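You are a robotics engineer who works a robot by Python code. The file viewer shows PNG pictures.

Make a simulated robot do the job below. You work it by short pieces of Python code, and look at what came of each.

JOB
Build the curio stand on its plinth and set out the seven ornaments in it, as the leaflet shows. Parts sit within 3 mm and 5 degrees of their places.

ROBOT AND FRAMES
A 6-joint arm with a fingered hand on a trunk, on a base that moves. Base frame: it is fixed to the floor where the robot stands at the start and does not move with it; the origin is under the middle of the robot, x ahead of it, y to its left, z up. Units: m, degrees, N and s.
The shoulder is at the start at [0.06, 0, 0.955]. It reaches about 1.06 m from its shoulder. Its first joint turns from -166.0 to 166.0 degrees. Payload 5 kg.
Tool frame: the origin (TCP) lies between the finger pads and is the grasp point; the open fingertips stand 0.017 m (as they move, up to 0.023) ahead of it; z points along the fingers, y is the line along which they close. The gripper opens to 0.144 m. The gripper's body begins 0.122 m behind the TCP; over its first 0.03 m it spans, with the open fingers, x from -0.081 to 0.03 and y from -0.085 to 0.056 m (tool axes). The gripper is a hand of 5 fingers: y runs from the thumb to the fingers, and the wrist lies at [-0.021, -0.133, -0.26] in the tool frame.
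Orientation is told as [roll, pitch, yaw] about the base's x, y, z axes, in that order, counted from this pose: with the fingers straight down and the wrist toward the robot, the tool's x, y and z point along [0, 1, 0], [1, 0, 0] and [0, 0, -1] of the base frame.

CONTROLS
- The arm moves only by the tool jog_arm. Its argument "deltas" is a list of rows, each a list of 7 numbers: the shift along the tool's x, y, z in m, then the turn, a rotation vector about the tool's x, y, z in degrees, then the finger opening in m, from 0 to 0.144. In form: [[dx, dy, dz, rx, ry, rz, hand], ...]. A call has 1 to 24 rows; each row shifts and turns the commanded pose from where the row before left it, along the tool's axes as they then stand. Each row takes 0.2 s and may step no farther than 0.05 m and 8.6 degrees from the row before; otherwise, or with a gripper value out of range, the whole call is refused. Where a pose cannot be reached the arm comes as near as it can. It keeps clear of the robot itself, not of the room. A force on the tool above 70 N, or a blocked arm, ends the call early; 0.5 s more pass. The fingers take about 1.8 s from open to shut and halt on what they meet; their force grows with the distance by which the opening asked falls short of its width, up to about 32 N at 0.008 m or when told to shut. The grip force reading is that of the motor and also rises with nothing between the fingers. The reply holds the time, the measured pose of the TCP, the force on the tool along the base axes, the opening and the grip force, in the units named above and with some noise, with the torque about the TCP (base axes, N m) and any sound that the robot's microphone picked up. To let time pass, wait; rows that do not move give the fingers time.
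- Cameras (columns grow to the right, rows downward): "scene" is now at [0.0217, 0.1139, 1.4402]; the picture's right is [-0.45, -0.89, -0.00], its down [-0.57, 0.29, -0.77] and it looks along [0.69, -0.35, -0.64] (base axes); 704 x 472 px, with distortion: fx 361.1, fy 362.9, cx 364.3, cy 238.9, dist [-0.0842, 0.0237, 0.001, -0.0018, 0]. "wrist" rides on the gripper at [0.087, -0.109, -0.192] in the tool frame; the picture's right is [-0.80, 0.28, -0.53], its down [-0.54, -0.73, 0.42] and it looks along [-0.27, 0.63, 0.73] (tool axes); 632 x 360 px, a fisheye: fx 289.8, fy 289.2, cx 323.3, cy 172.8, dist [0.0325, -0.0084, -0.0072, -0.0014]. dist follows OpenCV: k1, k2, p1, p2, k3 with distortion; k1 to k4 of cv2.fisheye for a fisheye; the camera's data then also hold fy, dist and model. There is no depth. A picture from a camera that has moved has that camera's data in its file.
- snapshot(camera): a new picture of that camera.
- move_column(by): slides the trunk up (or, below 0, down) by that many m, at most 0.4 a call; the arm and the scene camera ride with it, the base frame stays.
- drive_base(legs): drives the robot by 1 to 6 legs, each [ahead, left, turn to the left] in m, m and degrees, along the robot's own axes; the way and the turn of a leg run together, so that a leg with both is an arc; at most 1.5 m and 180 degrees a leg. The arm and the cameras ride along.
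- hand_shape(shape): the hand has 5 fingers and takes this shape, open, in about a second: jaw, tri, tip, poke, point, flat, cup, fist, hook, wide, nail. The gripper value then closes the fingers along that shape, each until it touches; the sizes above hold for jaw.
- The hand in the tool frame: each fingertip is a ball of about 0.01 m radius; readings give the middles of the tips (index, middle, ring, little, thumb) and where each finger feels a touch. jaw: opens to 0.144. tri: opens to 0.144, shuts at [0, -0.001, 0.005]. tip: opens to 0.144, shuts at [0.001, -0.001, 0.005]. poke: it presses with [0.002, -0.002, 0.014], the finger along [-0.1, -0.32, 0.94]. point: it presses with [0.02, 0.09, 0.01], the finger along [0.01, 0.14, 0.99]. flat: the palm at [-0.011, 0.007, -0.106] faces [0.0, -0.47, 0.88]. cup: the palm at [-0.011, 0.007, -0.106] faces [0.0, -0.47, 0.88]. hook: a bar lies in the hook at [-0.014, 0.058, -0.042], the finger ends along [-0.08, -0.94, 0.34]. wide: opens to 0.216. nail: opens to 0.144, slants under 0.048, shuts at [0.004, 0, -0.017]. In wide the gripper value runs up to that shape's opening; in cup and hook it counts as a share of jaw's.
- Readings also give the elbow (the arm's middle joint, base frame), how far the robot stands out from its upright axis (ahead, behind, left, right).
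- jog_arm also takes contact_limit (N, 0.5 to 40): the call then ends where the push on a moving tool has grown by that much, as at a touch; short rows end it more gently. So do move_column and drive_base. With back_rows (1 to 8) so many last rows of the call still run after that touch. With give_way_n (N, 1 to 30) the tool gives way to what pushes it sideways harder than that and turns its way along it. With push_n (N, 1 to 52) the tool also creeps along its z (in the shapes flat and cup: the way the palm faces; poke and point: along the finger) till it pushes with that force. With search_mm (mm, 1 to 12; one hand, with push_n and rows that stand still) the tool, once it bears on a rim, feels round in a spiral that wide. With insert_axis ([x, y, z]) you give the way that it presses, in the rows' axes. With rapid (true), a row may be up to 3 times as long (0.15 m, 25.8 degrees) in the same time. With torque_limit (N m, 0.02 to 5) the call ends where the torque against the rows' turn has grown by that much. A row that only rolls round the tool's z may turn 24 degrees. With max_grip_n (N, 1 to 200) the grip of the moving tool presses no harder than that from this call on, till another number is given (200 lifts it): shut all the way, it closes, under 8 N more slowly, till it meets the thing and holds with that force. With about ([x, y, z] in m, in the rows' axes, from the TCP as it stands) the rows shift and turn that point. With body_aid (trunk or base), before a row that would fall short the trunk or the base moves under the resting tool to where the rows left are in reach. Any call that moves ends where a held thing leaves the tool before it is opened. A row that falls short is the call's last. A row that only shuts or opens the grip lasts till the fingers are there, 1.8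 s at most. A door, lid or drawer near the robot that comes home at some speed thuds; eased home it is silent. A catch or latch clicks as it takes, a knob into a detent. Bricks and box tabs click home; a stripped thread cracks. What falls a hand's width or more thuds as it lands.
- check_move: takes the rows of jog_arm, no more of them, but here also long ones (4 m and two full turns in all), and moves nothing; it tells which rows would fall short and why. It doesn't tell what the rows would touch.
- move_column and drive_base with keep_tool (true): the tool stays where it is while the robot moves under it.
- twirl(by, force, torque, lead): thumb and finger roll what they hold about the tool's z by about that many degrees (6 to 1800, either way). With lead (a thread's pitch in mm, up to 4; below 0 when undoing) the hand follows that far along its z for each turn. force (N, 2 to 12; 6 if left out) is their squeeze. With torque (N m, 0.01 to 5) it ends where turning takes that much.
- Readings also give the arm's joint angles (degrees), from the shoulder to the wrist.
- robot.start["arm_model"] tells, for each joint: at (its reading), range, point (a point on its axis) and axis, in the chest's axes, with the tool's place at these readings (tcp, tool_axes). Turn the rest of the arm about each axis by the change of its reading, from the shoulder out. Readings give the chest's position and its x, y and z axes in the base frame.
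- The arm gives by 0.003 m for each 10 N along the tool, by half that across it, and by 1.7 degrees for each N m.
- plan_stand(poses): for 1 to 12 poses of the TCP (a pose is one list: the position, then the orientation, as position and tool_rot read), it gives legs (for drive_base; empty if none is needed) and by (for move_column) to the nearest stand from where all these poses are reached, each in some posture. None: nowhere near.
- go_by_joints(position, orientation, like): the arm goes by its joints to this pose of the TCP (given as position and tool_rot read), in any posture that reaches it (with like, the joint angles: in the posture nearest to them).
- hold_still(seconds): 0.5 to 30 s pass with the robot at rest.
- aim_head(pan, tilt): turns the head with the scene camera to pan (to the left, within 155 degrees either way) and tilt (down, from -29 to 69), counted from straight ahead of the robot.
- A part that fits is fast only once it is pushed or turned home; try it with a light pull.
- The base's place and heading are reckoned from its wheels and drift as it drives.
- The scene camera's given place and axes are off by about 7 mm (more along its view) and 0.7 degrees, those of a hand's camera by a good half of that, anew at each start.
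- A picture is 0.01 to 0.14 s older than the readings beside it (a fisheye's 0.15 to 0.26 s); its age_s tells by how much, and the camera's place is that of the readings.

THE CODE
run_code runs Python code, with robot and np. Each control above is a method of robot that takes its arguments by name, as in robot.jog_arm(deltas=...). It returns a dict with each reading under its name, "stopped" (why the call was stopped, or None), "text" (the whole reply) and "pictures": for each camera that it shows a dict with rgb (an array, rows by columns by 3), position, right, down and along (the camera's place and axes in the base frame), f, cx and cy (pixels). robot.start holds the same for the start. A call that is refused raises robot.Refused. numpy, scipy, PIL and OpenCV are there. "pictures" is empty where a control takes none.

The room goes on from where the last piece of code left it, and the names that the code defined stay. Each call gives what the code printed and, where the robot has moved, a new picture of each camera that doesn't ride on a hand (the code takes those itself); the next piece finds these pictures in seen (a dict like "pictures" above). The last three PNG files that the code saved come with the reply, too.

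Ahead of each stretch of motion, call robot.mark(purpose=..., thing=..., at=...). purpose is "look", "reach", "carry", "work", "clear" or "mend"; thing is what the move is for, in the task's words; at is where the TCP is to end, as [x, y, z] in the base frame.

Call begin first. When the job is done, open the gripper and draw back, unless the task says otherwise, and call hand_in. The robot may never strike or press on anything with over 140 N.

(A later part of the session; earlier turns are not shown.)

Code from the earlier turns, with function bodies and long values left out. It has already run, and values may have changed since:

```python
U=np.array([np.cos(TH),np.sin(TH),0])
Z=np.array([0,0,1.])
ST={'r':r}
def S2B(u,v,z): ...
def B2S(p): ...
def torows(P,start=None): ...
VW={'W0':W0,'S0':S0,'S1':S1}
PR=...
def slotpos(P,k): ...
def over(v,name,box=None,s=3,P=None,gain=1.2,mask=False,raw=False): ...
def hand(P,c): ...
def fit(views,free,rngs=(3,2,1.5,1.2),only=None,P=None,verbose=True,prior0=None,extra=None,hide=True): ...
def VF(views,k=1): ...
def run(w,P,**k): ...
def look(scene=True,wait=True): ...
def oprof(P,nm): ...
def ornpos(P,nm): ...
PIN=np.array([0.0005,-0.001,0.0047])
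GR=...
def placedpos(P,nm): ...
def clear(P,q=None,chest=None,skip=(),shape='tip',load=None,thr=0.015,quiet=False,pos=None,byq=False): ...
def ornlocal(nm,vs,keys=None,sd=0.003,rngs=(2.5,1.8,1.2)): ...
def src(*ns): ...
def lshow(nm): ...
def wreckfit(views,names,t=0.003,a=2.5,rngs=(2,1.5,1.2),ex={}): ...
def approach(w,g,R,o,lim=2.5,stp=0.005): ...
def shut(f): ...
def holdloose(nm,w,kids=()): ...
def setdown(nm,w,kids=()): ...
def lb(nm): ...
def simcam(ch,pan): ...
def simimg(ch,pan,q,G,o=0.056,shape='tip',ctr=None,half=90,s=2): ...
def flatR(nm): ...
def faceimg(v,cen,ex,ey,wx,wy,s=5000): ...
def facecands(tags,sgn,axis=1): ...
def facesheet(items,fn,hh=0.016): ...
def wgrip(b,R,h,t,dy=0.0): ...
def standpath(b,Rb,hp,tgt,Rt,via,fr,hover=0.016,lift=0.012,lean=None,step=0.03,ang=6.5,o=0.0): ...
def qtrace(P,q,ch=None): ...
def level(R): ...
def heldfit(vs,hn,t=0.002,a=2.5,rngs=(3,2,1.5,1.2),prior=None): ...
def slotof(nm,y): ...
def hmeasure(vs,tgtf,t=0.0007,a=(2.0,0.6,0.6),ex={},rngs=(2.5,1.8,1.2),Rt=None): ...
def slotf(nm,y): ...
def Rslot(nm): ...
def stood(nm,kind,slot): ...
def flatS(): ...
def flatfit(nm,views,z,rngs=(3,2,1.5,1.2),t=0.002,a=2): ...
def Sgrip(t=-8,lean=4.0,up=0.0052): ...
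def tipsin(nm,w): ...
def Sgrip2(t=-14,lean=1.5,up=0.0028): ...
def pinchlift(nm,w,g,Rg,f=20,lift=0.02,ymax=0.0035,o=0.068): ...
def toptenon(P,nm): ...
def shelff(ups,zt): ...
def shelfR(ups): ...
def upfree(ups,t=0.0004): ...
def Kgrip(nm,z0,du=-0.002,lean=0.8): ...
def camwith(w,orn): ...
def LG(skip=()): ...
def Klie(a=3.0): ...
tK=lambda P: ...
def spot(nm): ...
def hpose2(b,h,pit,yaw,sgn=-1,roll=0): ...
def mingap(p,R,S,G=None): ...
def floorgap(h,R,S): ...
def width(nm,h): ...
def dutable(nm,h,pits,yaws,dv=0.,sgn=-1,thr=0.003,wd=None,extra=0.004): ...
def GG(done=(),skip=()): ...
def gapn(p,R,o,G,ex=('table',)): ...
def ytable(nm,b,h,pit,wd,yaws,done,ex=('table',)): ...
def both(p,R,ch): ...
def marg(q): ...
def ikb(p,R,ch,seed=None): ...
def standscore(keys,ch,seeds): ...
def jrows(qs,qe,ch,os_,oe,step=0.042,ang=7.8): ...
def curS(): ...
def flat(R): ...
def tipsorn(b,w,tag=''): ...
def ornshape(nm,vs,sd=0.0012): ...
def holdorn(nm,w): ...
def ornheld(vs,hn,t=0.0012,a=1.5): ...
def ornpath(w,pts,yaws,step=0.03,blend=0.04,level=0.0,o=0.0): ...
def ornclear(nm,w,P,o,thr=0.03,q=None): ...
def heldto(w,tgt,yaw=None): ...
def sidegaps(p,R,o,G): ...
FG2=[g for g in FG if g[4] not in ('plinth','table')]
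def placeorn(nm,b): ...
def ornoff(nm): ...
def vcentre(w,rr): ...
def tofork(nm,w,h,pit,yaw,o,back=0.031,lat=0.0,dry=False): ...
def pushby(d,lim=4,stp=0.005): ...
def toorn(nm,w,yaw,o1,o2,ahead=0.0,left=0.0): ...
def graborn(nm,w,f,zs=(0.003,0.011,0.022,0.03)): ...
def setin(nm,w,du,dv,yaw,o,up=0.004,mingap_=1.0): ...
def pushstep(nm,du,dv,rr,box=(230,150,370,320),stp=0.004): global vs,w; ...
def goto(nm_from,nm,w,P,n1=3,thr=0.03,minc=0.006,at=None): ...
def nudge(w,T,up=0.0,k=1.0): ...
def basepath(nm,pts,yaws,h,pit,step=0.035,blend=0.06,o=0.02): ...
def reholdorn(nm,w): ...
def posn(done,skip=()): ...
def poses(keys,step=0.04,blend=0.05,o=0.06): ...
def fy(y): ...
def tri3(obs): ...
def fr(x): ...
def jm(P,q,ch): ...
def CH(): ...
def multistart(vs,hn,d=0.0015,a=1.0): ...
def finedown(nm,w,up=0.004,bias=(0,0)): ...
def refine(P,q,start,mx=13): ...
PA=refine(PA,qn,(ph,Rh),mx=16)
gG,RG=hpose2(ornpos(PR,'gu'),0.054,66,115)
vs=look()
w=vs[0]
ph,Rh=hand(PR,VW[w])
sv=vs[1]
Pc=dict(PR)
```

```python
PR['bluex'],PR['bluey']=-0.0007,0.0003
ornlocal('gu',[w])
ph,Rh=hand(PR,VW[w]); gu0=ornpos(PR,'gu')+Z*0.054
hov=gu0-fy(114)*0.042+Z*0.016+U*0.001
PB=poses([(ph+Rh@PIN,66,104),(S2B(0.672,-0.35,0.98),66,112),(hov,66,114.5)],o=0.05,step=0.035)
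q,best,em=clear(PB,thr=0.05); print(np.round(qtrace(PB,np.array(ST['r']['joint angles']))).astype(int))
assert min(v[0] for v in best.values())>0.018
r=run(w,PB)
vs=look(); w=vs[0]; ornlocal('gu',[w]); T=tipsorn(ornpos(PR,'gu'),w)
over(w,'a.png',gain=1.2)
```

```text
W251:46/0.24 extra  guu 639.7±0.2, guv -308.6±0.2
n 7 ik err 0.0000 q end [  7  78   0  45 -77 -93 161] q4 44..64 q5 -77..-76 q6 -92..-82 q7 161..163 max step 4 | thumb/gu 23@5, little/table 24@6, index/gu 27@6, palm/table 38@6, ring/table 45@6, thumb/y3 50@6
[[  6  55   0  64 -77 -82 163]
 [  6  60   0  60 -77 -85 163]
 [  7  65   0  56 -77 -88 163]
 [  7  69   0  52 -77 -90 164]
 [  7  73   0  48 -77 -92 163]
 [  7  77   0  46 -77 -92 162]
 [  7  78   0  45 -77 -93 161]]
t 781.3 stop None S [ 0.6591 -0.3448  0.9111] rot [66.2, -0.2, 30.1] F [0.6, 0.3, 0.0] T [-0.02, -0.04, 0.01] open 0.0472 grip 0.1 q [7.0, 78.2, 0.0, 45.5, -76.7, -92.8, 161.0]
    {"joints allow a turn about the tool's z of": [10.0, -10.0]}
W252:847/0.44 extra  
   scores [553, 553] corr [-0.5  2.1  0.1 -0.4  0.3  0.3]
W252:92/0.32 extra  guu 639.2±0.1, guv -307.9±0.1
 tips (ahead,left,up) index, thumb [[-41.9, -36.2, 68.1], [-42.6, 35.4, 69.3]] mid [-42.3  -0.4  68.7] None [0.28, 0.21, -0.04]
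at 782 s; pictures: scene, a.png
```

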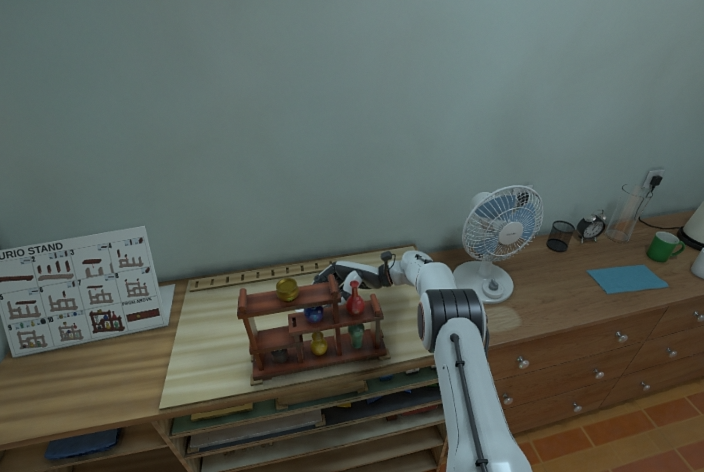

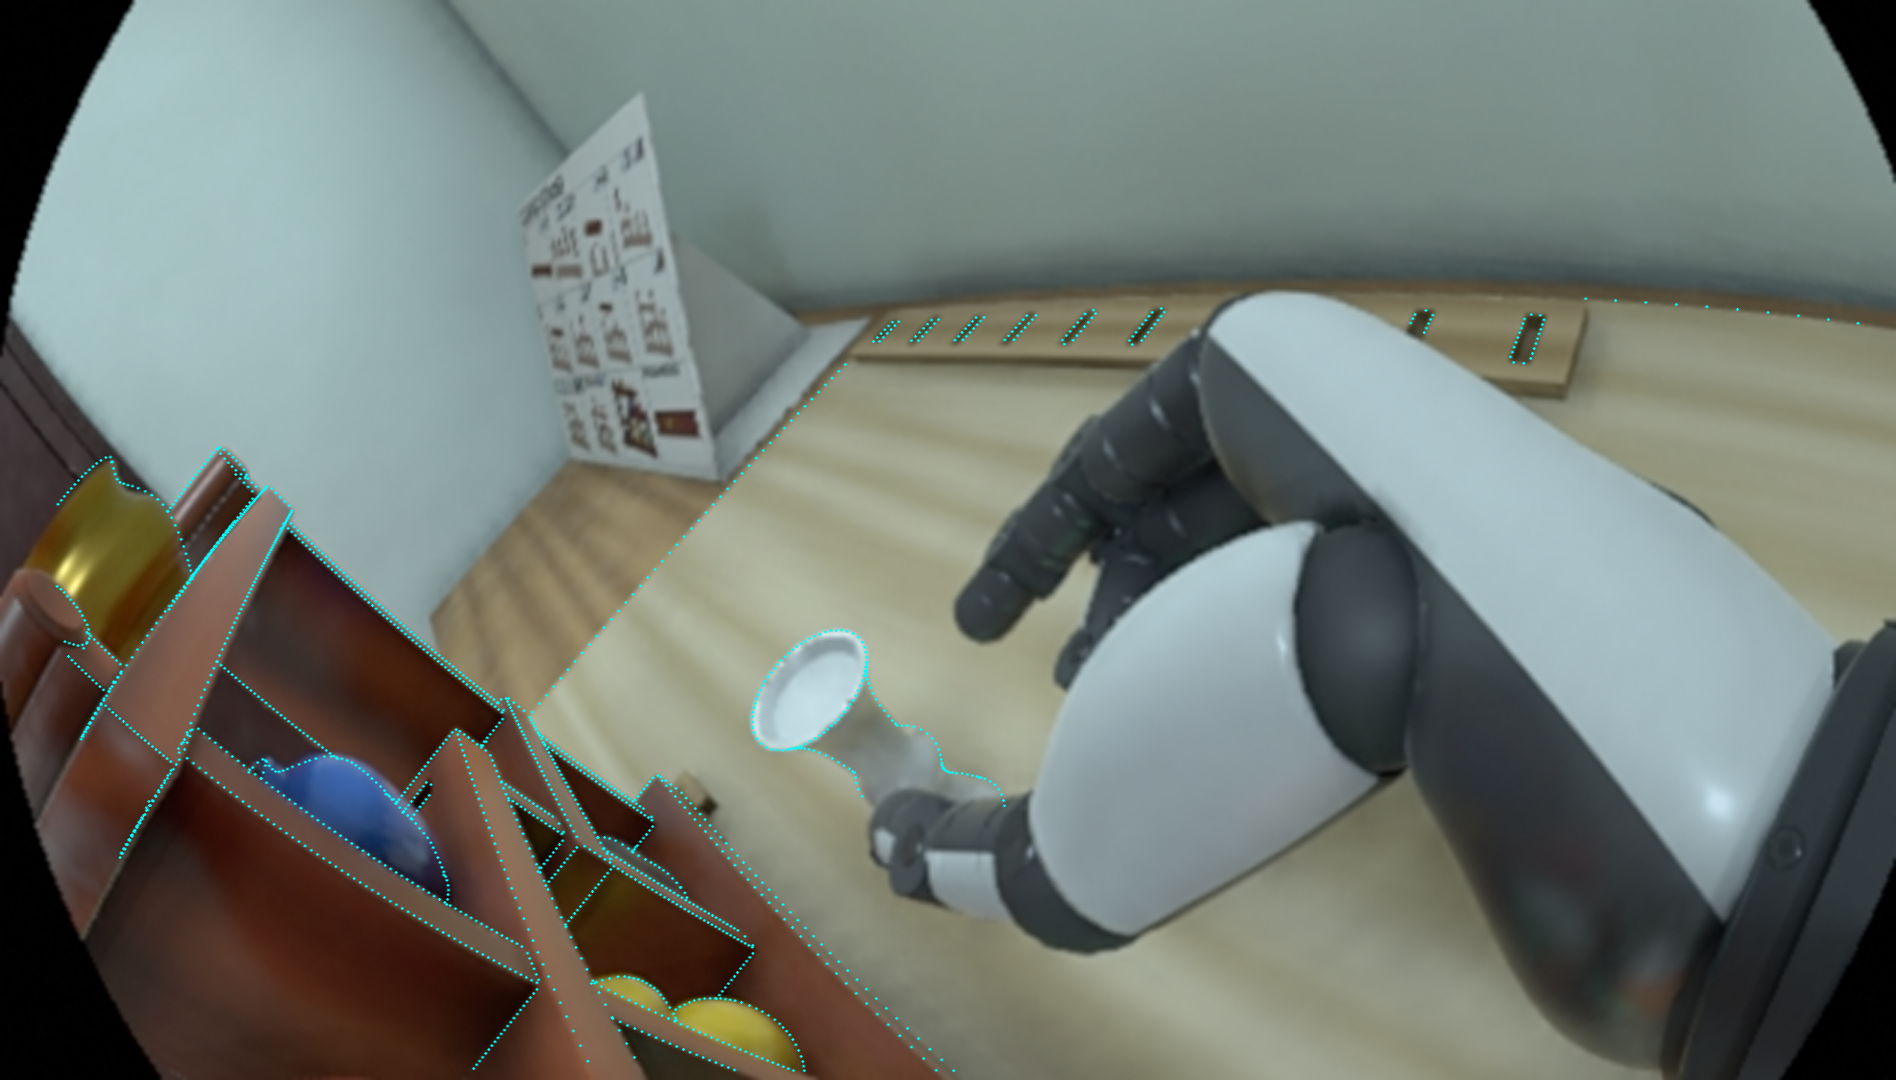

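```python
ornshape('gu',['W251','W252']); print(np.round(oprof(PR,'gu')*1e3,1).tolist())
w,T=toorn('gu',w,115,0.046,0.040)
over(w,'a.png',box=(240,160,370,310),s=5,raw=True,gain=1.3)
```

```text
W251:52/0.35 W252:93/0.22 extra  gur0 17.8±0.4, gur1 15.0±0.6, gur2 10.5±0.8, gur3 11.1±0.3, gur4 13.0±0.4, gur5 15.1±0.5, gur6 13.4±0.3, gur7 11.4±0.2, gur8 10.9±0.2, gur9 12.4±0.2, gur10 15.2±0.3, gur11 21.2±0.1, guH 86.8±0.2, guu 639.1±0.1, guv -308.9±0.3
[[0.0, 17.8], [4.1, 16.4], [8.2, 15.0], [13.3, 12.5], [18.4, 10.5], [23.5, 10.1], [28.6, 11.1], [30.6, 12.0], [32.7, 13.0], [35.2, 14.3], [37.8, 15.1], [40.3, 14.6], [42.9, 13.4], [44.9, 12.4], [47.0, 11.4], [53.1, 10.5], [59.2, 10.9], [65.3, 11.4], [71.5, 12.4], [76.1, 13.3], [80.7, 15.2], [83.7, 18.0], [86.8, 21.2]]
n 5 ik err 0.0000 q end [  4  75   0  54 -76 -89 154] q4 46..53 q5 -76..-75 q6 -92..-88 q7 154..160 max step 2 | little/table 8@4, thumb/gu 10@4, index/gu 11@4
t 783.2 stop None S [ 0.6439 -0.3065  0.8935] rot [65.9, -0.5, 30.5] F [0.7, -0.3, 0.1] T [-0.04, 0.05, 0.0] open 0.038 grip 0.1 q [4.2, 75.4, 0.0, 53.6, -75.8, -88.6, 154.0]
    {"joints allow a turn about the tool's z of": [20.0, -20.0]}
W253:835/0.43 extra  
   scores [555, 555] corr [-3.   2.2  1.9 -1.2 -0.4  0.6]
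W253:79/0.31 extra  guu 639.2±0.1, guv -308.9±0.1
 tips (ahead,left,up) index, thumb [[1.7, -33.2, 53.6], [0.3, 28.8, 52.5]] mid [ 1.  -2.2 53.1] None [0.18, -0.09, 0.47]
at 784 s; pictures: scene, a.png
```

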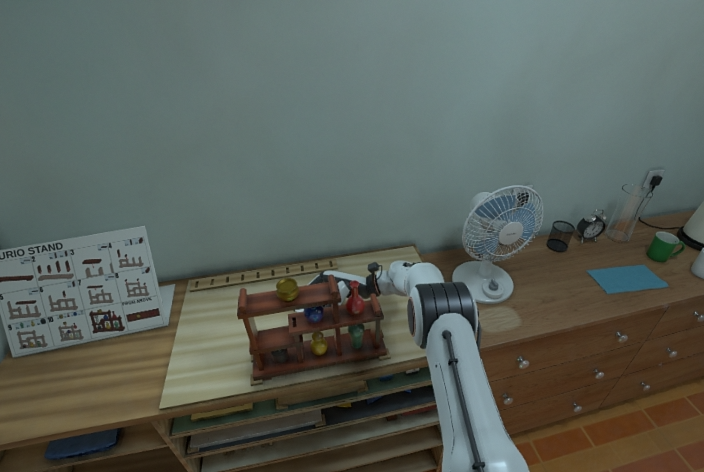

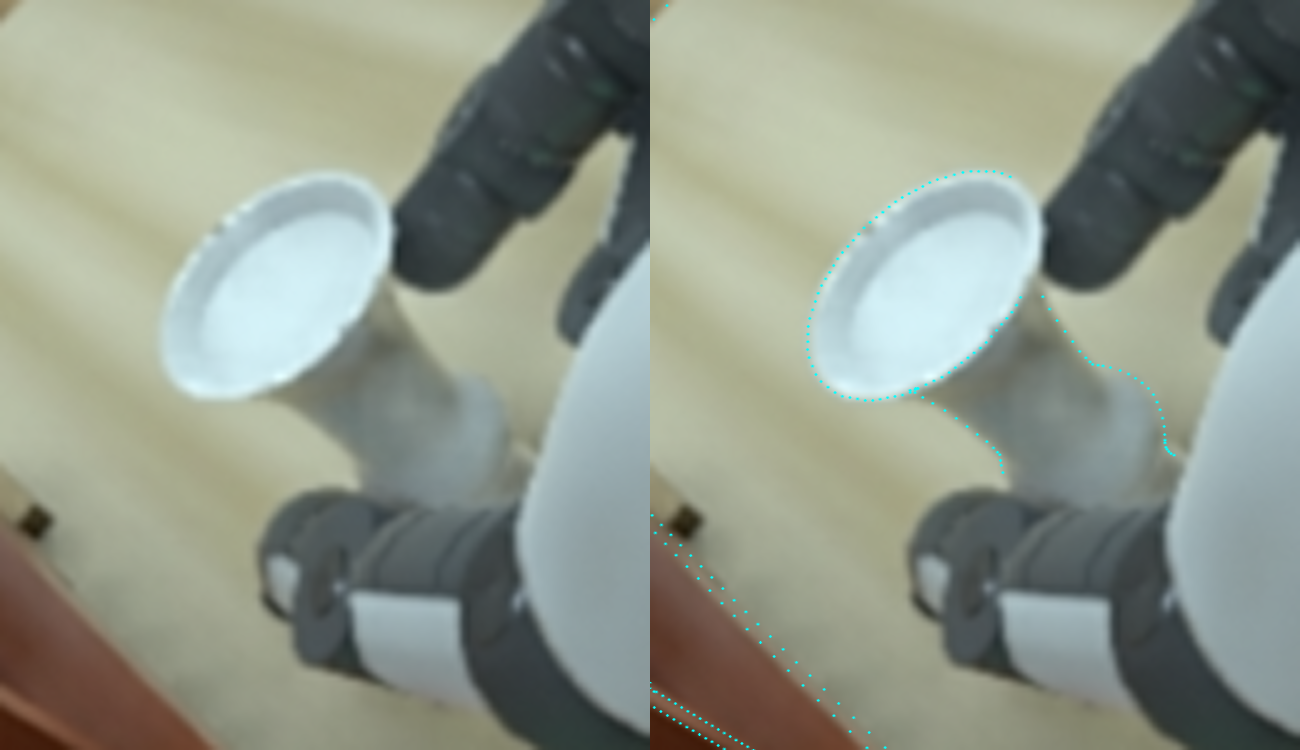

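```python
w,hn=graborn('gu',w,10)
over(w,'a.png',box=(240,160,370,310),s=5,raw=True,gain=1.3)
```

```text
t 785.4 stop None S [ 0.6439 -0.3065  0.8933] rot [65.9, -0.3, 30.5] F [-0.2, -0.7, -0.2] T [-0.01, -0.01, 0.04] open 0.0175 grip 10.0 q [4.2, 75.4, 0.0, 53.6, -75.8, -88.6, 154.0]
    {'mean force': [-0.12, 0.02, -0.06], 'touch': [[0.0013, 0.0095, 0.0043], None, None, None, [0.0012, -0.0118, 0.0055]], "joints allow a turn about the tool's z of": [20.0, -20.0]}
   tips [[0.0011, 0.0169, 0.0066], [-0.0123, -0.0056, -0.0759], [-0.0348, -0.0102, -0.0863], [-0.0509, -0.0099, -0.0949], [-0.0004, -0.0202, 0.0041]] [('touch', [[0.0013, 0.0095, 0.0043], None, None, None, [0.0012, -0.0118, 0.0055]])]
t 786.7 stop None S [ 0.6428 -0.3063  0.9251] rot [65.7, -0.3, 30.5] F [0.5, -0.2, -0.9] T [0.0, -0.01, 0.0] open 0.0167 grip 9.7 q [4.2, 71.4, 0.0, 56.6, -76.0, -88.8, 155.2]
    {'touch': [[0.0011, 0.0102, 0.0048], None, None, None, [0.0006, -0.0126, 0.0045]], "joints allow a turn about the tool's z of": [20.0, -30.0]}
W254:835/0.48 extra  
   scores [468, 510] corr [-2.4  1.3  0.2  0.2 -1.8  0.2]
W254:60/0.20 extra  g24x 0.8±0.1, g24y 1.2±0.4, g24z 0.3±0.3, g24u_a 0.75±0.24, g24v_a 0.24±0.19
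  base at [ 639.9 -307.3  870.9] tilt (about u,v) [0.8 0.1] open 0.0167 [[0.0012, 0.01, 0.0055], None, None, None, [0.0009, -0.0126, 0.0045]] [0.26, 0.24, -0.57]
 tips (ahead,left,up) index, thumb [[0.6, -18.3, 52.6], [-1.7, 18.8, 53.1]] mid [-0.6  0.2 52.8] [[0.0012, 0.01, 0.0055], None, None, None, [0.0009, -0.0126, 0.0045]] [0.26, 0.24, -0.57]
at 787 s; pictures: scene, a.png
```

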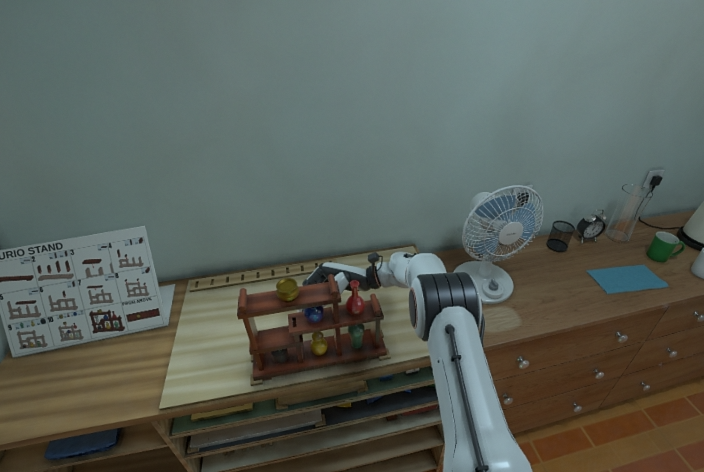

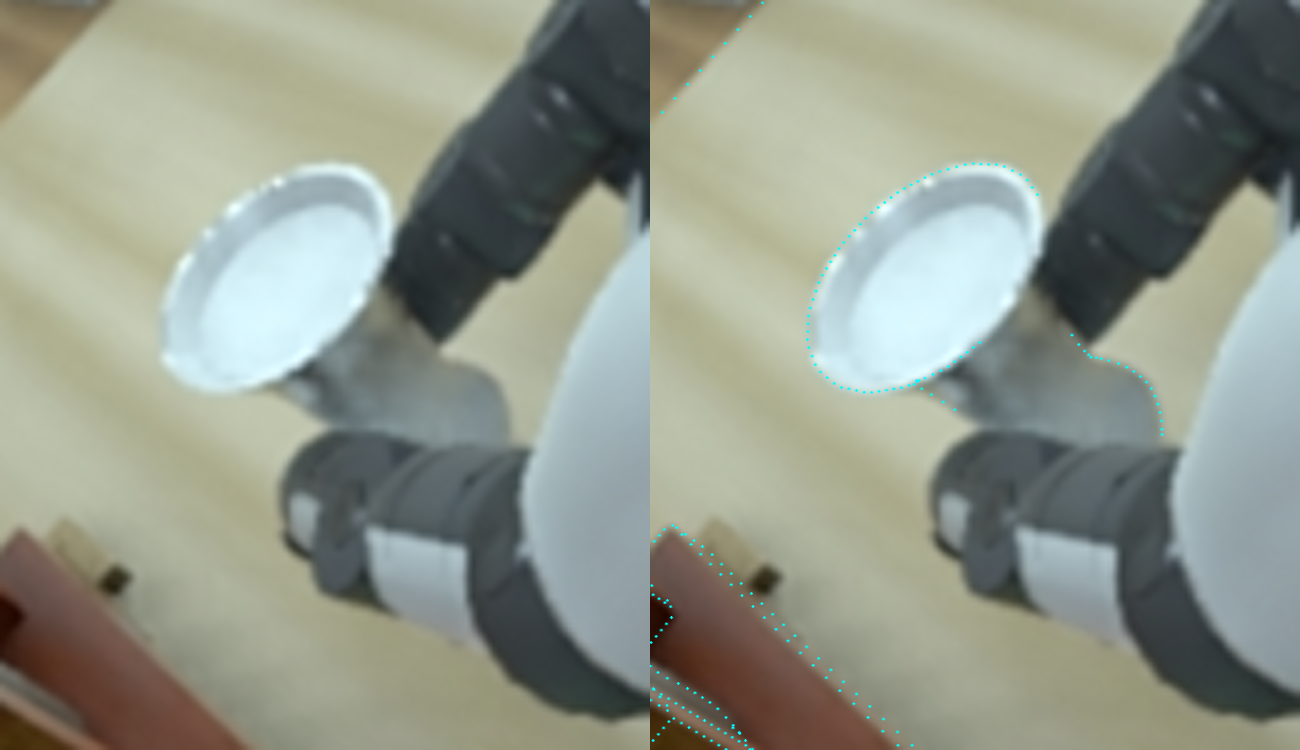

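```python
s=spot('gu'); ph,Rh=hand(PR,VW[w]); qn=np.array(ST['r']['joint angles'])
keys=[((0.655,-0.315,0.94),113),((0.668,-0.325,1.04),105),((0.655,-0.30,1.14),78),((0.57,-0.24,1.165),40),((0.445,-0.225,1.13),12),((0.435,-0.255,1.02),17)]
pts=[S2B(*k[0]) for k in keys]+[s-fy(22)*0.078+Z*0.016]; yaws=[k[1] for k in keys]+[21]
P=ornpath(w,pts,yaws,step=0.04,blend=0.05)
P=refine(P,qn,(ph,Rh),mx=16)
q,best,em=ornclear('gu',w,P,0.018,thr=0.05)
print(np.round(qtrace(P,qn)).astype(int).tolist())
print(robot.check_move(deltas=torows(P[:24],start=(ph,Rh)))['text'][:60])
print(robot.check_move(deltas=torows(P[1::2][:23]+[P[-1]],start=(ph,Rh)))['text'][:300])
```

```text
n 28 ik err 0.0000 q end [-51  21   0 139  93 -75  75] q4 56..138 q5 -76..120 q6 -88..-20 q7 32..161 max step 15 | load/yA 26@27, load/yB 27@27, load/yS 30@27, load/yC 31@27, index/yB 34@27, index/yA 38@26, wristjoint/yB 42@0, load/y2 42@27, load/ySt 43@27, wristjoint/yK4i 44@0, wristjoint/yK4 44@0, index/yS 45@27, load/gold 45@20, load/ySb 46@27, wrist/yB 47@0, wrist/yK4i 49@0, index/blue 49@27, wrist/yK4 50@0, load/y2t 50@27, thumb/yB 50@0
[[4, 70, 0, 57, -76, -89, 157], [5, 66, 0, 58, -77, -88, 159], [5, 61, 0, 61, -77, -86, 161], [5, 56, 0, 65, -77, -84, 162], [5, 49, 0, 72, -77, -79, 161], [4, 40, 0, 82, -75, -70, 157], [3, 32, 0, 91, -72, -61, 153], [0, 25, 0, 99, -69, -51, 149], [-3, 18, 0, 107, -63, -41, 142], [-8, 12, 0, 114, -50, -31, 129], [-10, 9, 0, 117, -40, -26, 119], [-14, 6, 0, 120, -25, -23, 106], [-16, 5, 0, 121, -13, -21, 95], [-18, 4, 0, 123, 1, -20, 83], [-20, 3, 0, 124, 17, -20, 70], [-23, 2, 0, 125, 32, -22, 58], [-25, 1, 0, 125, 45, -24, 48], [-28, 0, 0, 126, 56, -27, 41], [-32, -1, 0, 127, 69, -33, 35], [-36, -1, 0, 127, 79, -40, 32], [-44, -1, 0, 129, 95, -54, 33], [-51, 0, 0, 129, 109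, -69, 38], [-58, 4, 0, 127, 121, -82, 46], [-59, 6, 0, 131, 120, -82, 52], [-58, 9, 0, 135, 114, -80, 58], [-56, 12, 0, 138, 107, -77, 65], [-53, 18, 0, 139, 98, -75, 71], [-51, 21, 0, 139, 93, -75, 75]]
every row is in reach
fingertips at the last pose, as now be
every row is in reach
fingertips at the last pose, as now bent (base frame): [[0.488, -0.242, 1.017], [0.401, -0.263, 1.041], [0.384, -0.268, 1.024], [0.37, -0.273, 1.011], [0.469, -0.209, 1.018]]
at 787 s; pictures: scene
```

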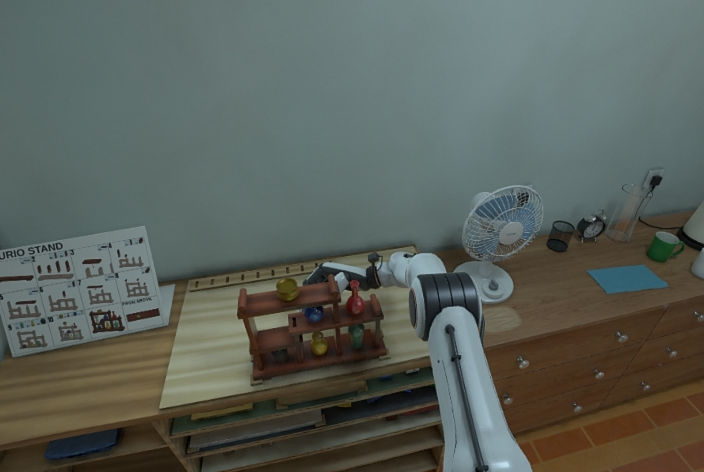

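```python
robot.mark(purpose='carry',thing='white vase',at=[float(x) for x in heldto(w,s,23)[0]])
r=run(w,P[:24])
vs=look(); w=vs[0]; b,Rb=ornheld(vs,hn,t=0.0006,a=1.0); print(np.round(B2S(b-s)*1e3,1))
over(w,'a.png',gain=1.2)
```

```text
t 793.1 stop None S [ 0.4333 -0.2365  1.1468] rot [66.0, 0.2, -70.6] F [-0.4, 0.8, -0.6] T [0.01, 0.04, -0.01] open 0.0159 grip 10.4 q [-58.9, 5.0, 0.0, 131.8, 119.2, -81.5, 52.3]
    {'touch': [[0.0005, 0.011, 0.0051], None, None, None, [0.0013, -0.0106, 0.0051]], "joints allow a turn about the tool's z of": [70.0, -50.0]}
W255:374/0.28 extra  
   scores [256, 257] corr [-4.3  1.1  0.   0.2 -0.4  0.4]
W255:55/0.17 S255:13/0.40 extra  g24x 1.7±0.1, g24y 2.2±0.3, g24z 1.0±0.2, g24u_a -0.35±0.23, g24v_a 1.83±0.22
  base at [ 441.3 -238.8 1093.9] tilt (about u,v) [ 2.4 -0.1] open 0.0159 [[0.001, 0.0103, 0.005], None, None, None, [0.0008, -0.0106, 0.005]] [0.18, -0.24, -0.22]
 tips (ahead,left,up) index, thumb [[-0.5, -21.1, 51.6], [-2.4, 17.4, 53.2]] mid [-1.4 -1.8 52.4] [[0.001, 0.0103, 0.005], None, None, None, [0.0008, -0.0106, 0.005]] [0.18, -0.24, -0.22]
[-91.5  -0.6 146.2]
at 794 s; pictures: scene, a.png
```

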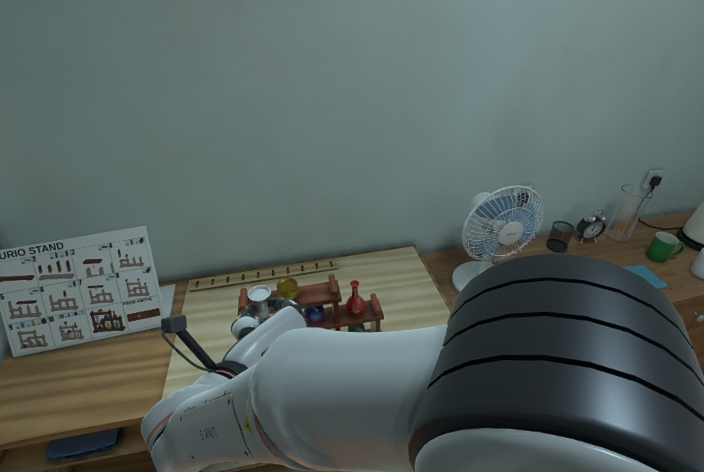

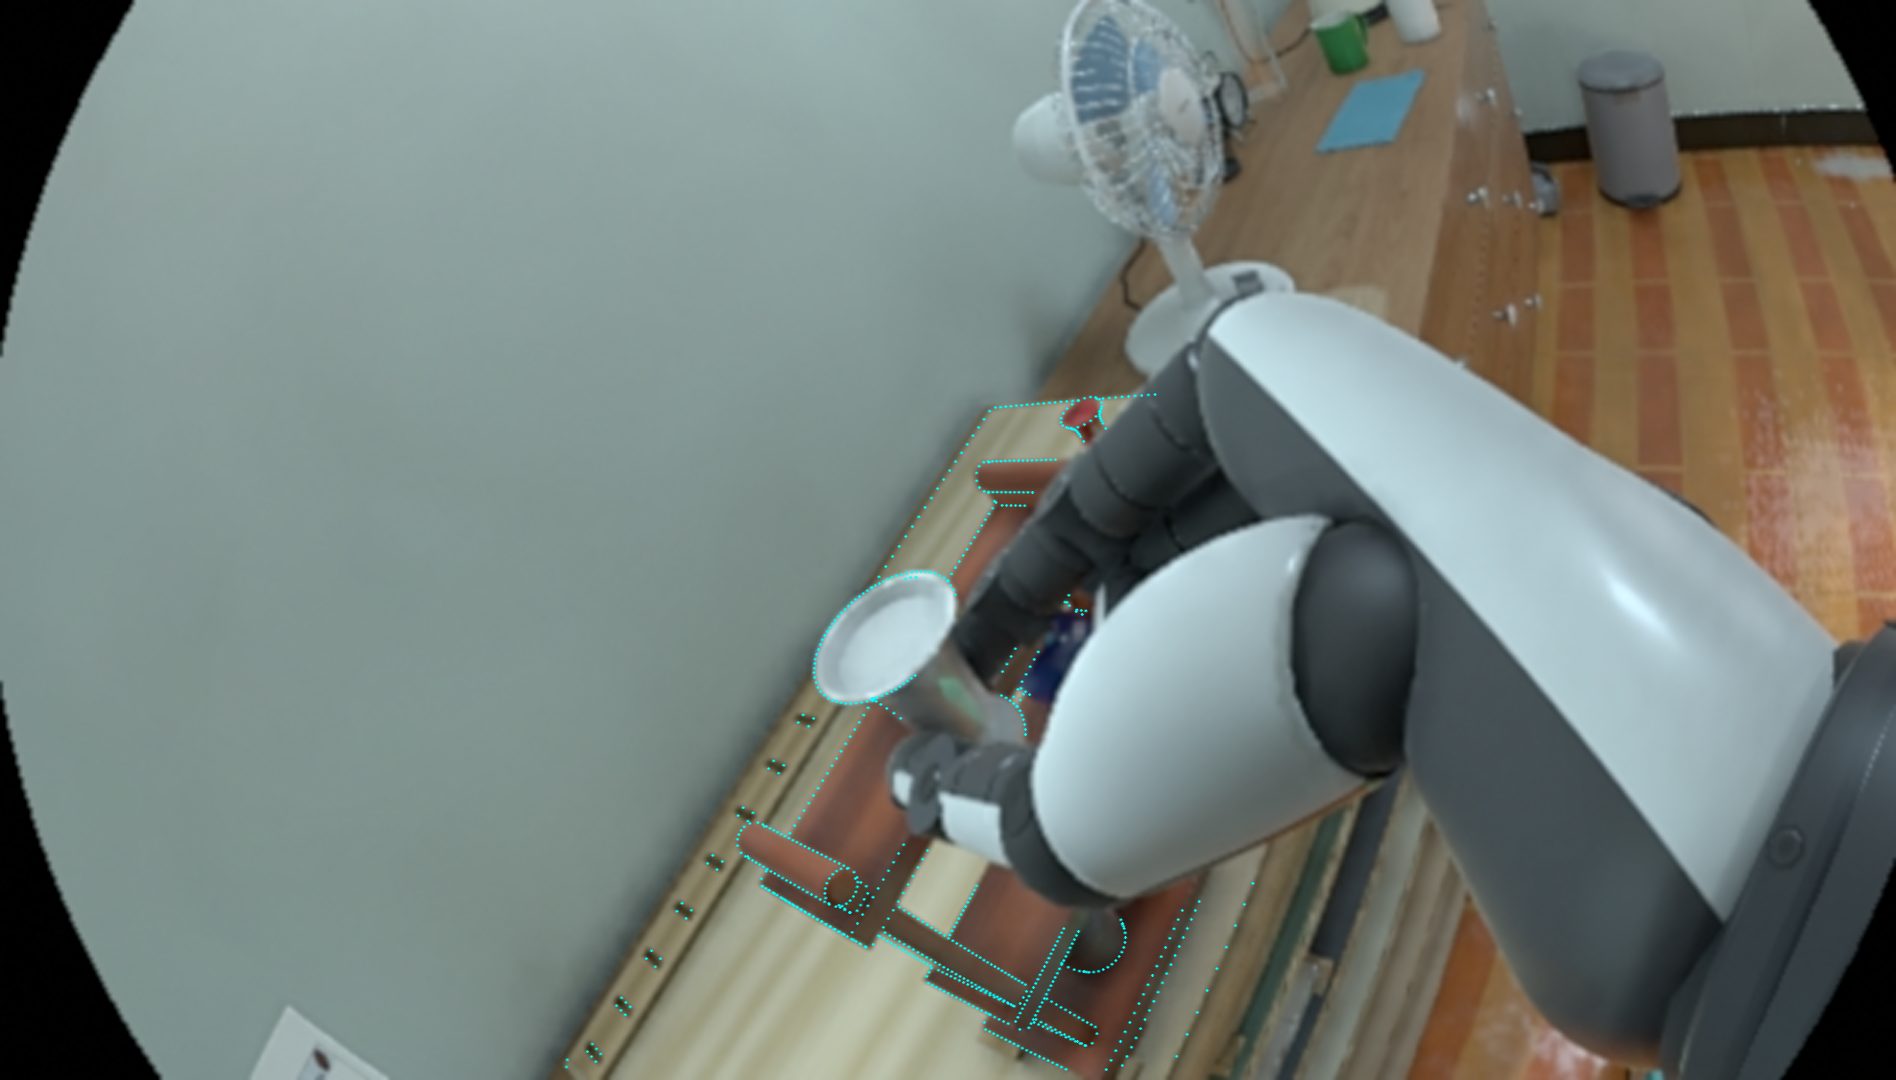

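```python
over(w,'a.png',box=(260,175,370,295),s=6,raw=True,gain=1.3)
over(vs[1],'b.png',box=(225,270,305,345),s=8,raw=True,gain=1.8)
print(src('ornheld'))
for yaw in (20,22,24,26):
    g,Rg=heldto(w,s,yaw); print(yaw,[float(x) for x in sidegaps(g+Z*0.004,Rg,0.017,FG2)],[float(x) for x in sidegaps(g,Rg,0.017,FG2)],[float(x) for x in sidegaps(g,Rg,0.029,FG2)])
```

```text
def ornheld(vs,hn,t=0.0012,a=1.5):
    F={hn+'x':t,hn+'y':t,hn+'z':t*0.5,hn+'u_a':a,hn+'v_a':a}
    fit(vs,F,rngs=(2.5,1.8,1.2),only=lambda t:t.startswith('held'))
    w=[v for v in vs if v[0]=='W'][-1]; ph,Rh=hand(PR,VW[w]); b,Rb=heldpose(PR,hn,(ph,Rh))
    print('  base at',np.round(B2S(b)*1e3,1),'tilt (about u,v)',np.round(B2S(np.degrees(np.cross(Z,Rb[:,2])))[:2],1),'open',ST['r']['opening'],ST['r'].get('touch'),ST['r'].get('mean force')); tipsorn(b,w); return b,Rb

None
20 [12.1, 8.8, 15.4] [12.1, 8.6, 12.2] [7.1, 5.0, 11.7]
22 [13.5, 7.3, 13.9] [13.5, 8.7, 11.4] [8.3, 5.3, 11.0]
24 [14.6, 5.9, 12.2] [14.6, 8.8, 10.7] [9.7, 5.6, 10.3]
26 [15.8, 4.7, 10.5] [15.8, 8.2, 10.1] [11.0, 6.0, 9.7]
at 794 s; pictures: a.png, b.png
```

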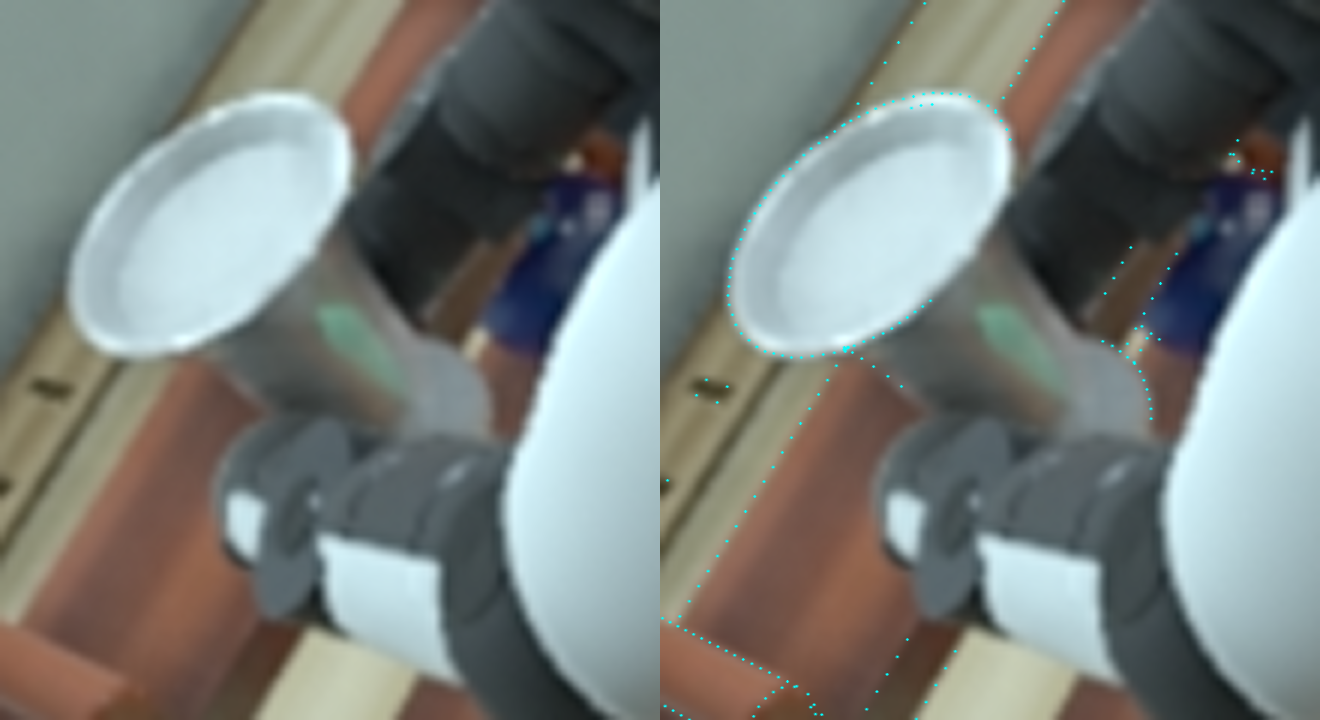

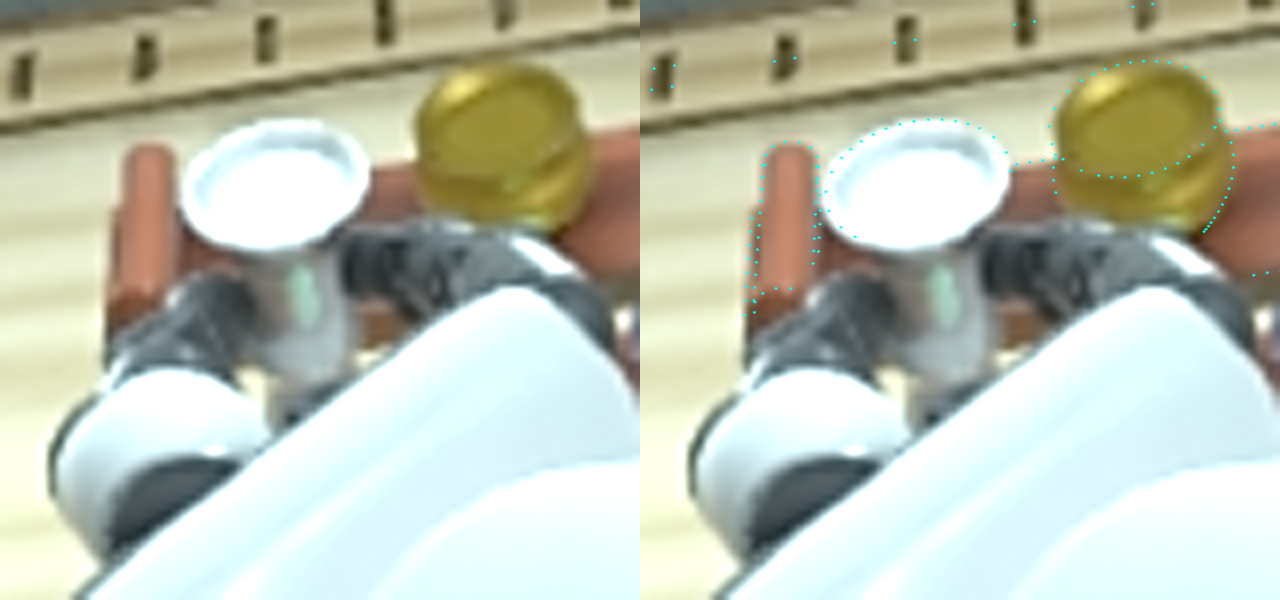

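```python
ph,Rh=hand(PR,VW[w]); qn=np.array(ST['r']['joint angles'])
for ent in (0,6,12,18):
  for yaw in (20,22):
    Pq=ornpath(w,[s-fy(ent)*0.07+Z*0.005,s+Z*0.004],[yaw,yaw],step=0.006,blend=0.001,level=0.7)
    Pq=[x for x in Pq if x[0][2]<1.02]
    print(ent,yaw,end=' '); ornclear('gu',w,Pq,0.017,thr=0.014)
```

```text
0 20 n 15 ik err 0.0000 q end [-47  30   0 125  93 -72  68] q4 124..133 q5 92..100 q6 -76..-72 q7 68..73 max step 0 | load/yC 3@14, index/yA 8@14, thumb/yU 10@14, index/yB 13@14
0 22 n 15 ik err 0.0000 q end [-46  29   0 126  89 -71  69] q4 126..135 q5 89..97 q6 -75..-71 q7 68..73 max step 0 | load/yC 3@14, index/yA 6@14, thumb/yU 12@14, index/yB 13@14
6 20 n 15 ik err 0.0000 q end [-47  30   0 125  93 -72  68] q4 124..134 q5 92..99 q6 -76..-72 q7 68..73 max step 0 | load/yC 3@14, index/yA 8@14, thumb/yU 10@14, index/yB 11@7
6 22 n 15 ik err 0.0000 q end [-46  29   0 126  89 -71  69] q4 126..135 q5 89..96 q6 -75..-71 q7 68..74 max step 1 | load/yC 3@14, index/yA 6@14, index/yB 11@7, thumb/yU 12@14
12 20 n 15 ik err 0.0000 q end [-47  30   0 125  93 -72  68] q4 124..135 q5 92..98 q6 -76..-72 q7 68..74 max step 0 | load/yC 3@14, index/yA 8@14, index/yB 8@7, thumb/yU 10@14
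12 22 n 15 ik err 0.0000 q end [-46  29   0 126  89 -71  69] q4 126..136 q5 89..95 q6 -75..-71 q7 68..74 max step 1 | load/yC 3@14, index/yA 6@14, index/yB 8@7, thumb/yU 12@14
18 20 n 15 ik err 0.0000 q end [-47  30   0 125  93 -72  68] q4 124..135 q5 92..97 q6 -76..-72 q7 68..74 max step 1 | load/yC 3@14, index/yB 6@7, index/yA 8@14, thumb/yU 10@14, load/yB 11@6
18 22 n 15 ik err 0.0000 q end [-46  29   0 126  89 -71  69] q4 126..137 q5 89..94 q6 -75..-71 q7 68..75 max step 1 | load/yC 3@14, index/yB 6@7, index/yA 6@14, load/yB 11@6, thumb/yU 12@14
at 794 s; pictures: none, as the robot has not moved
```

```python
P=ornpath(w,[s+S2B(-0.09,-0.003,0.05),s-fy(2)*0.074+Z*0.009],[18,20],step=0.03,blend=0.025,level=0.7)
q,best,em=ornclear('gu',w,P,0.017,thr=0.035)
assert min(v[0] for v in best.values())>0.018
r=run(w,P)
vs=look(); w=vs[0]; b,Rb=ornheld(vs,hn,t=0.0005,a=0.8); print(np.round(B2S(b-s)*1e3,1))
over(w,'a.png',box=(150,100,420,350),s=4,gain=1.4)
```

```text
n 6 ik err 0.0000 q end [-54  24   0 134 100 -77  73] q4 132..135 q5 99..117 q6 -80..-77 q7 53..73 max step 4 | load/yC 29@5, load/yA 31@5
t 795.3 stop None S [ 0.4529 -0.2383  1.0097] rot [65.7, -1.4, -65.0] F [-0.4, -0.7, -0.5] T [-0.03, 0.04, -0.01] open 0.0168 grip 9.9 q [-54.8, 24.4, 0.0, 134.4, 99.9, -77.7, 73.8]
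    {'touch': [[0.0011, 0.011, 0.0051], None, None, None, [0.0014, -0.0115, 0.0038]], "joints allow a turn about the tool's z of": [90.0, -240.0]}
W256:687/0.32 extra  
   scores [435, 435] corr [-3.9  2.3  1.2  0.  -1.  -1.2]
W256:58/0.21 S256:0/0.00 extra  g24x 1.8±0.1, g24y 2.0±0.3, g24z 0.9±0.2, g24u_a -0.83±0.23, g24v_a 1.95±0.19
  base at [ 458.7 -240.9  957.5] tilt (about u,v) [0.9 0.5] open 0.0168 [[0.0009, 0.0105, 0.0048], None, None, None, [0.0006, -0.0113, 0.0041]] [0.26, -0.14, -0.32]
 tips (ahead,left,up) index, thumb [[0.7, -20.0, 52.2], [-1.7, 18.5, 52.8]] mid [-0.5 -0.7 52.5] [[0.0009, 0.0105, 0.0048], None, None, None, [0.0006, -0.0113, 0.0041]] [0.26, -0.14, -0.32]
[-74.1  -2.7   9.8]
at 796 s; pictures: scene, a.png
```

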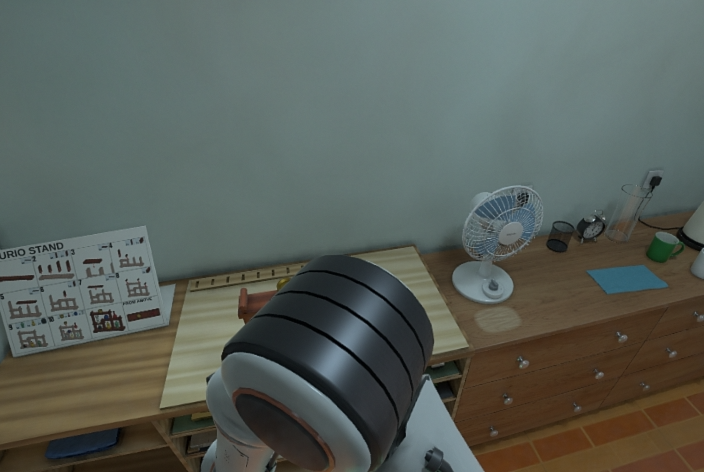

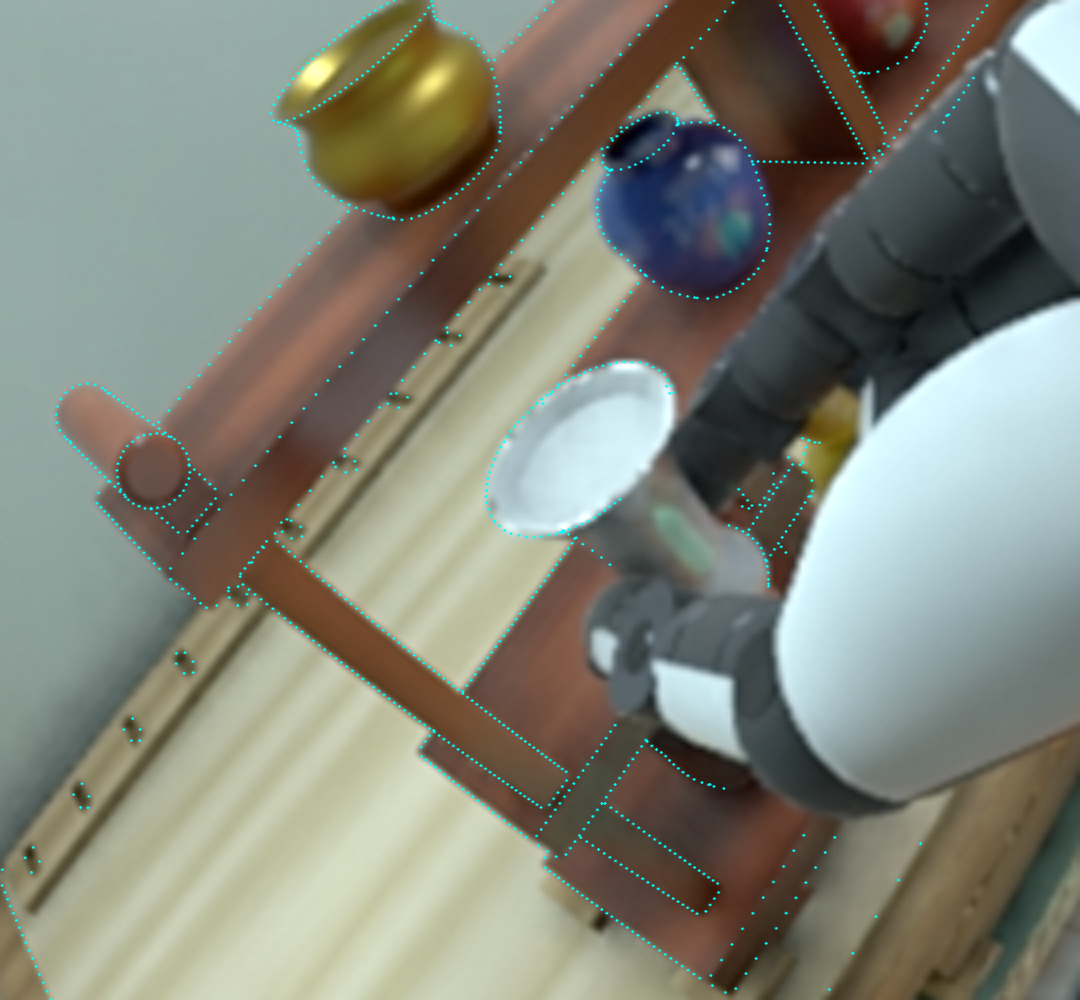

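```python
for nm in ('blue','gold'):
    Pc=dict(PR); fit([w],{nm+'x':0.002,nm+'y':0.002},rngs=(2,1.5,1.2),only=lambda t:t==nm,P=Pc); print(nm,np.round(B2S(placedpos(Pc,nm)-spot(nm))*1e3,1))
print(np.round(B2S(s-slotpos(PR,1.5))*1e3,1))
w,b=finedown('gu',w,up=0.0045)
print([float(x) for x in sidegaps(*hand(PR,VW[w]),0.017,FG2)])
over(w,'a.png',box=(200,150,400,350),s=4,raw=True,gain=1.6)
```

```text
W256:73/0.50 extra  bluex -0.5±0.2, bluey 0.2±0.2
blue [-0.8  1.2  0.1]
W256:64/0.44 extra  goldx 1.7±0.3, goldy -0.2±0.1
gold [1.5 0.8 0. ]
[ 0.4 -0.8 83.7]
t 800.2 stop None S [ 0.5275 -0.2356  1.0059] rot [65.5, -1.4, -65.1] F [-0.8, 0.0, 0.2] T [0.03, 0.04, 0.04] open 0.0165 grip 9.8 q [-47.4, 29.8, 0.0, 124.9, 93.1, -72.7, 68.3]
    {'touch': [[0.0002, 0.0104, 0.0056], None, None, None, [0.0011, -0.0103, 0.0041]], "joints allow a turn about the tool's z of": [80.0, -260.0]}
W257:702/0.34 extra  
   scores [447, 448] corr [-4.4  2.1  1.1 -0.6 -0.4  1.2]
W257:44/0.30 extra  g24x 1.5±0.1, g24y 1.7±0.2, g24z 0.8±0.2, g24u_a -0.51±0.26, g24v_a 0.83±0.18
  base at [ 533.2 -238.6  952.3] tilt (about u,v) [-0.2  0.4] open 0.0165 [[0.0017, 0.0115, 0.0049], None, None, None, [0.0004, -0.0109, 0.0044]] [-0.11, -0.23, -0.99]
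 tips (ahead,left,up) index, thumb [[1.0, -19.3, 52.5], [-1.2, 19.5, 51.2]] mid [-0.1  0.1 51.9] [[0.0017, 0.0115, 0.0049], None, None, None, [0.0004, -0.0109, 0.0044]] [-0.11, -0.23, -0.99]
hover [ 0.4 -0.3  4.5]
t 802.8 stop stopped in row 7: the force on the tool changed by as much as was asked; the commanded pose now lies on the row's line, as far along as the tool got S [ 0.5261 -0.2355  1.0003] rot [65.5, -1.4, -65.1] F [-0.9, -0.6, 0.6] T [0.02, 0.01, 0.02] open 0.0163 grip 10.1 q [-47.4, 30.5, 0.0, 124.9, 92.9, -73.0, 69.1]
    {'touch': [[0.0017, 0.011, 0.0047], None, None, None, [0.0011, -0.0105, 0.0051]], "joints allow a turn about the tool's z of": [80.0, -250.0], 'stopped in row 7': "the force on the tool changed by as much as was asked; the commanded pose now lies on the row's line, as far along as the tool got"}
    moved [-1.4  0.  -5.6]
W258:691/0.34 extra  
   scores [445, 448] corr [-3.5  1.6  1.  -1.3 -1.7 -0.9]
W258:47/0.34 extra  g24x 1.6±0.1, g24y 1.8±0.2, g24z 0.7±0.2, g24u_a -0.72±0.27, g24v_a 1.23±0.17
  base at [ 532.2 -238.3  947.3] tilt (about u,v) [0.2 0.5] open 0.0163 [[0.0004, 0.011, 0.0054], None, None, None, [0.0012, -0.0109, 0.0043]] [-0.72, 0.12, 0.43]
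 tips (ahead,left,up) index, thumb [[1.0, -19.6, 52.5], [-1.2, 19.2, 51.3]] mid [-0.1 -0.2 51.9] [[0.0004, 0.011, 0.0054], None, None, None, [0.0012, -0.0109, 0.0043]] [-0.72, 0.12, 0.43]
down [-0.6 -0.1 -0.4]
[10.0, 10.1, 13.2]
at 803 s; pictures: scene, a.png
```

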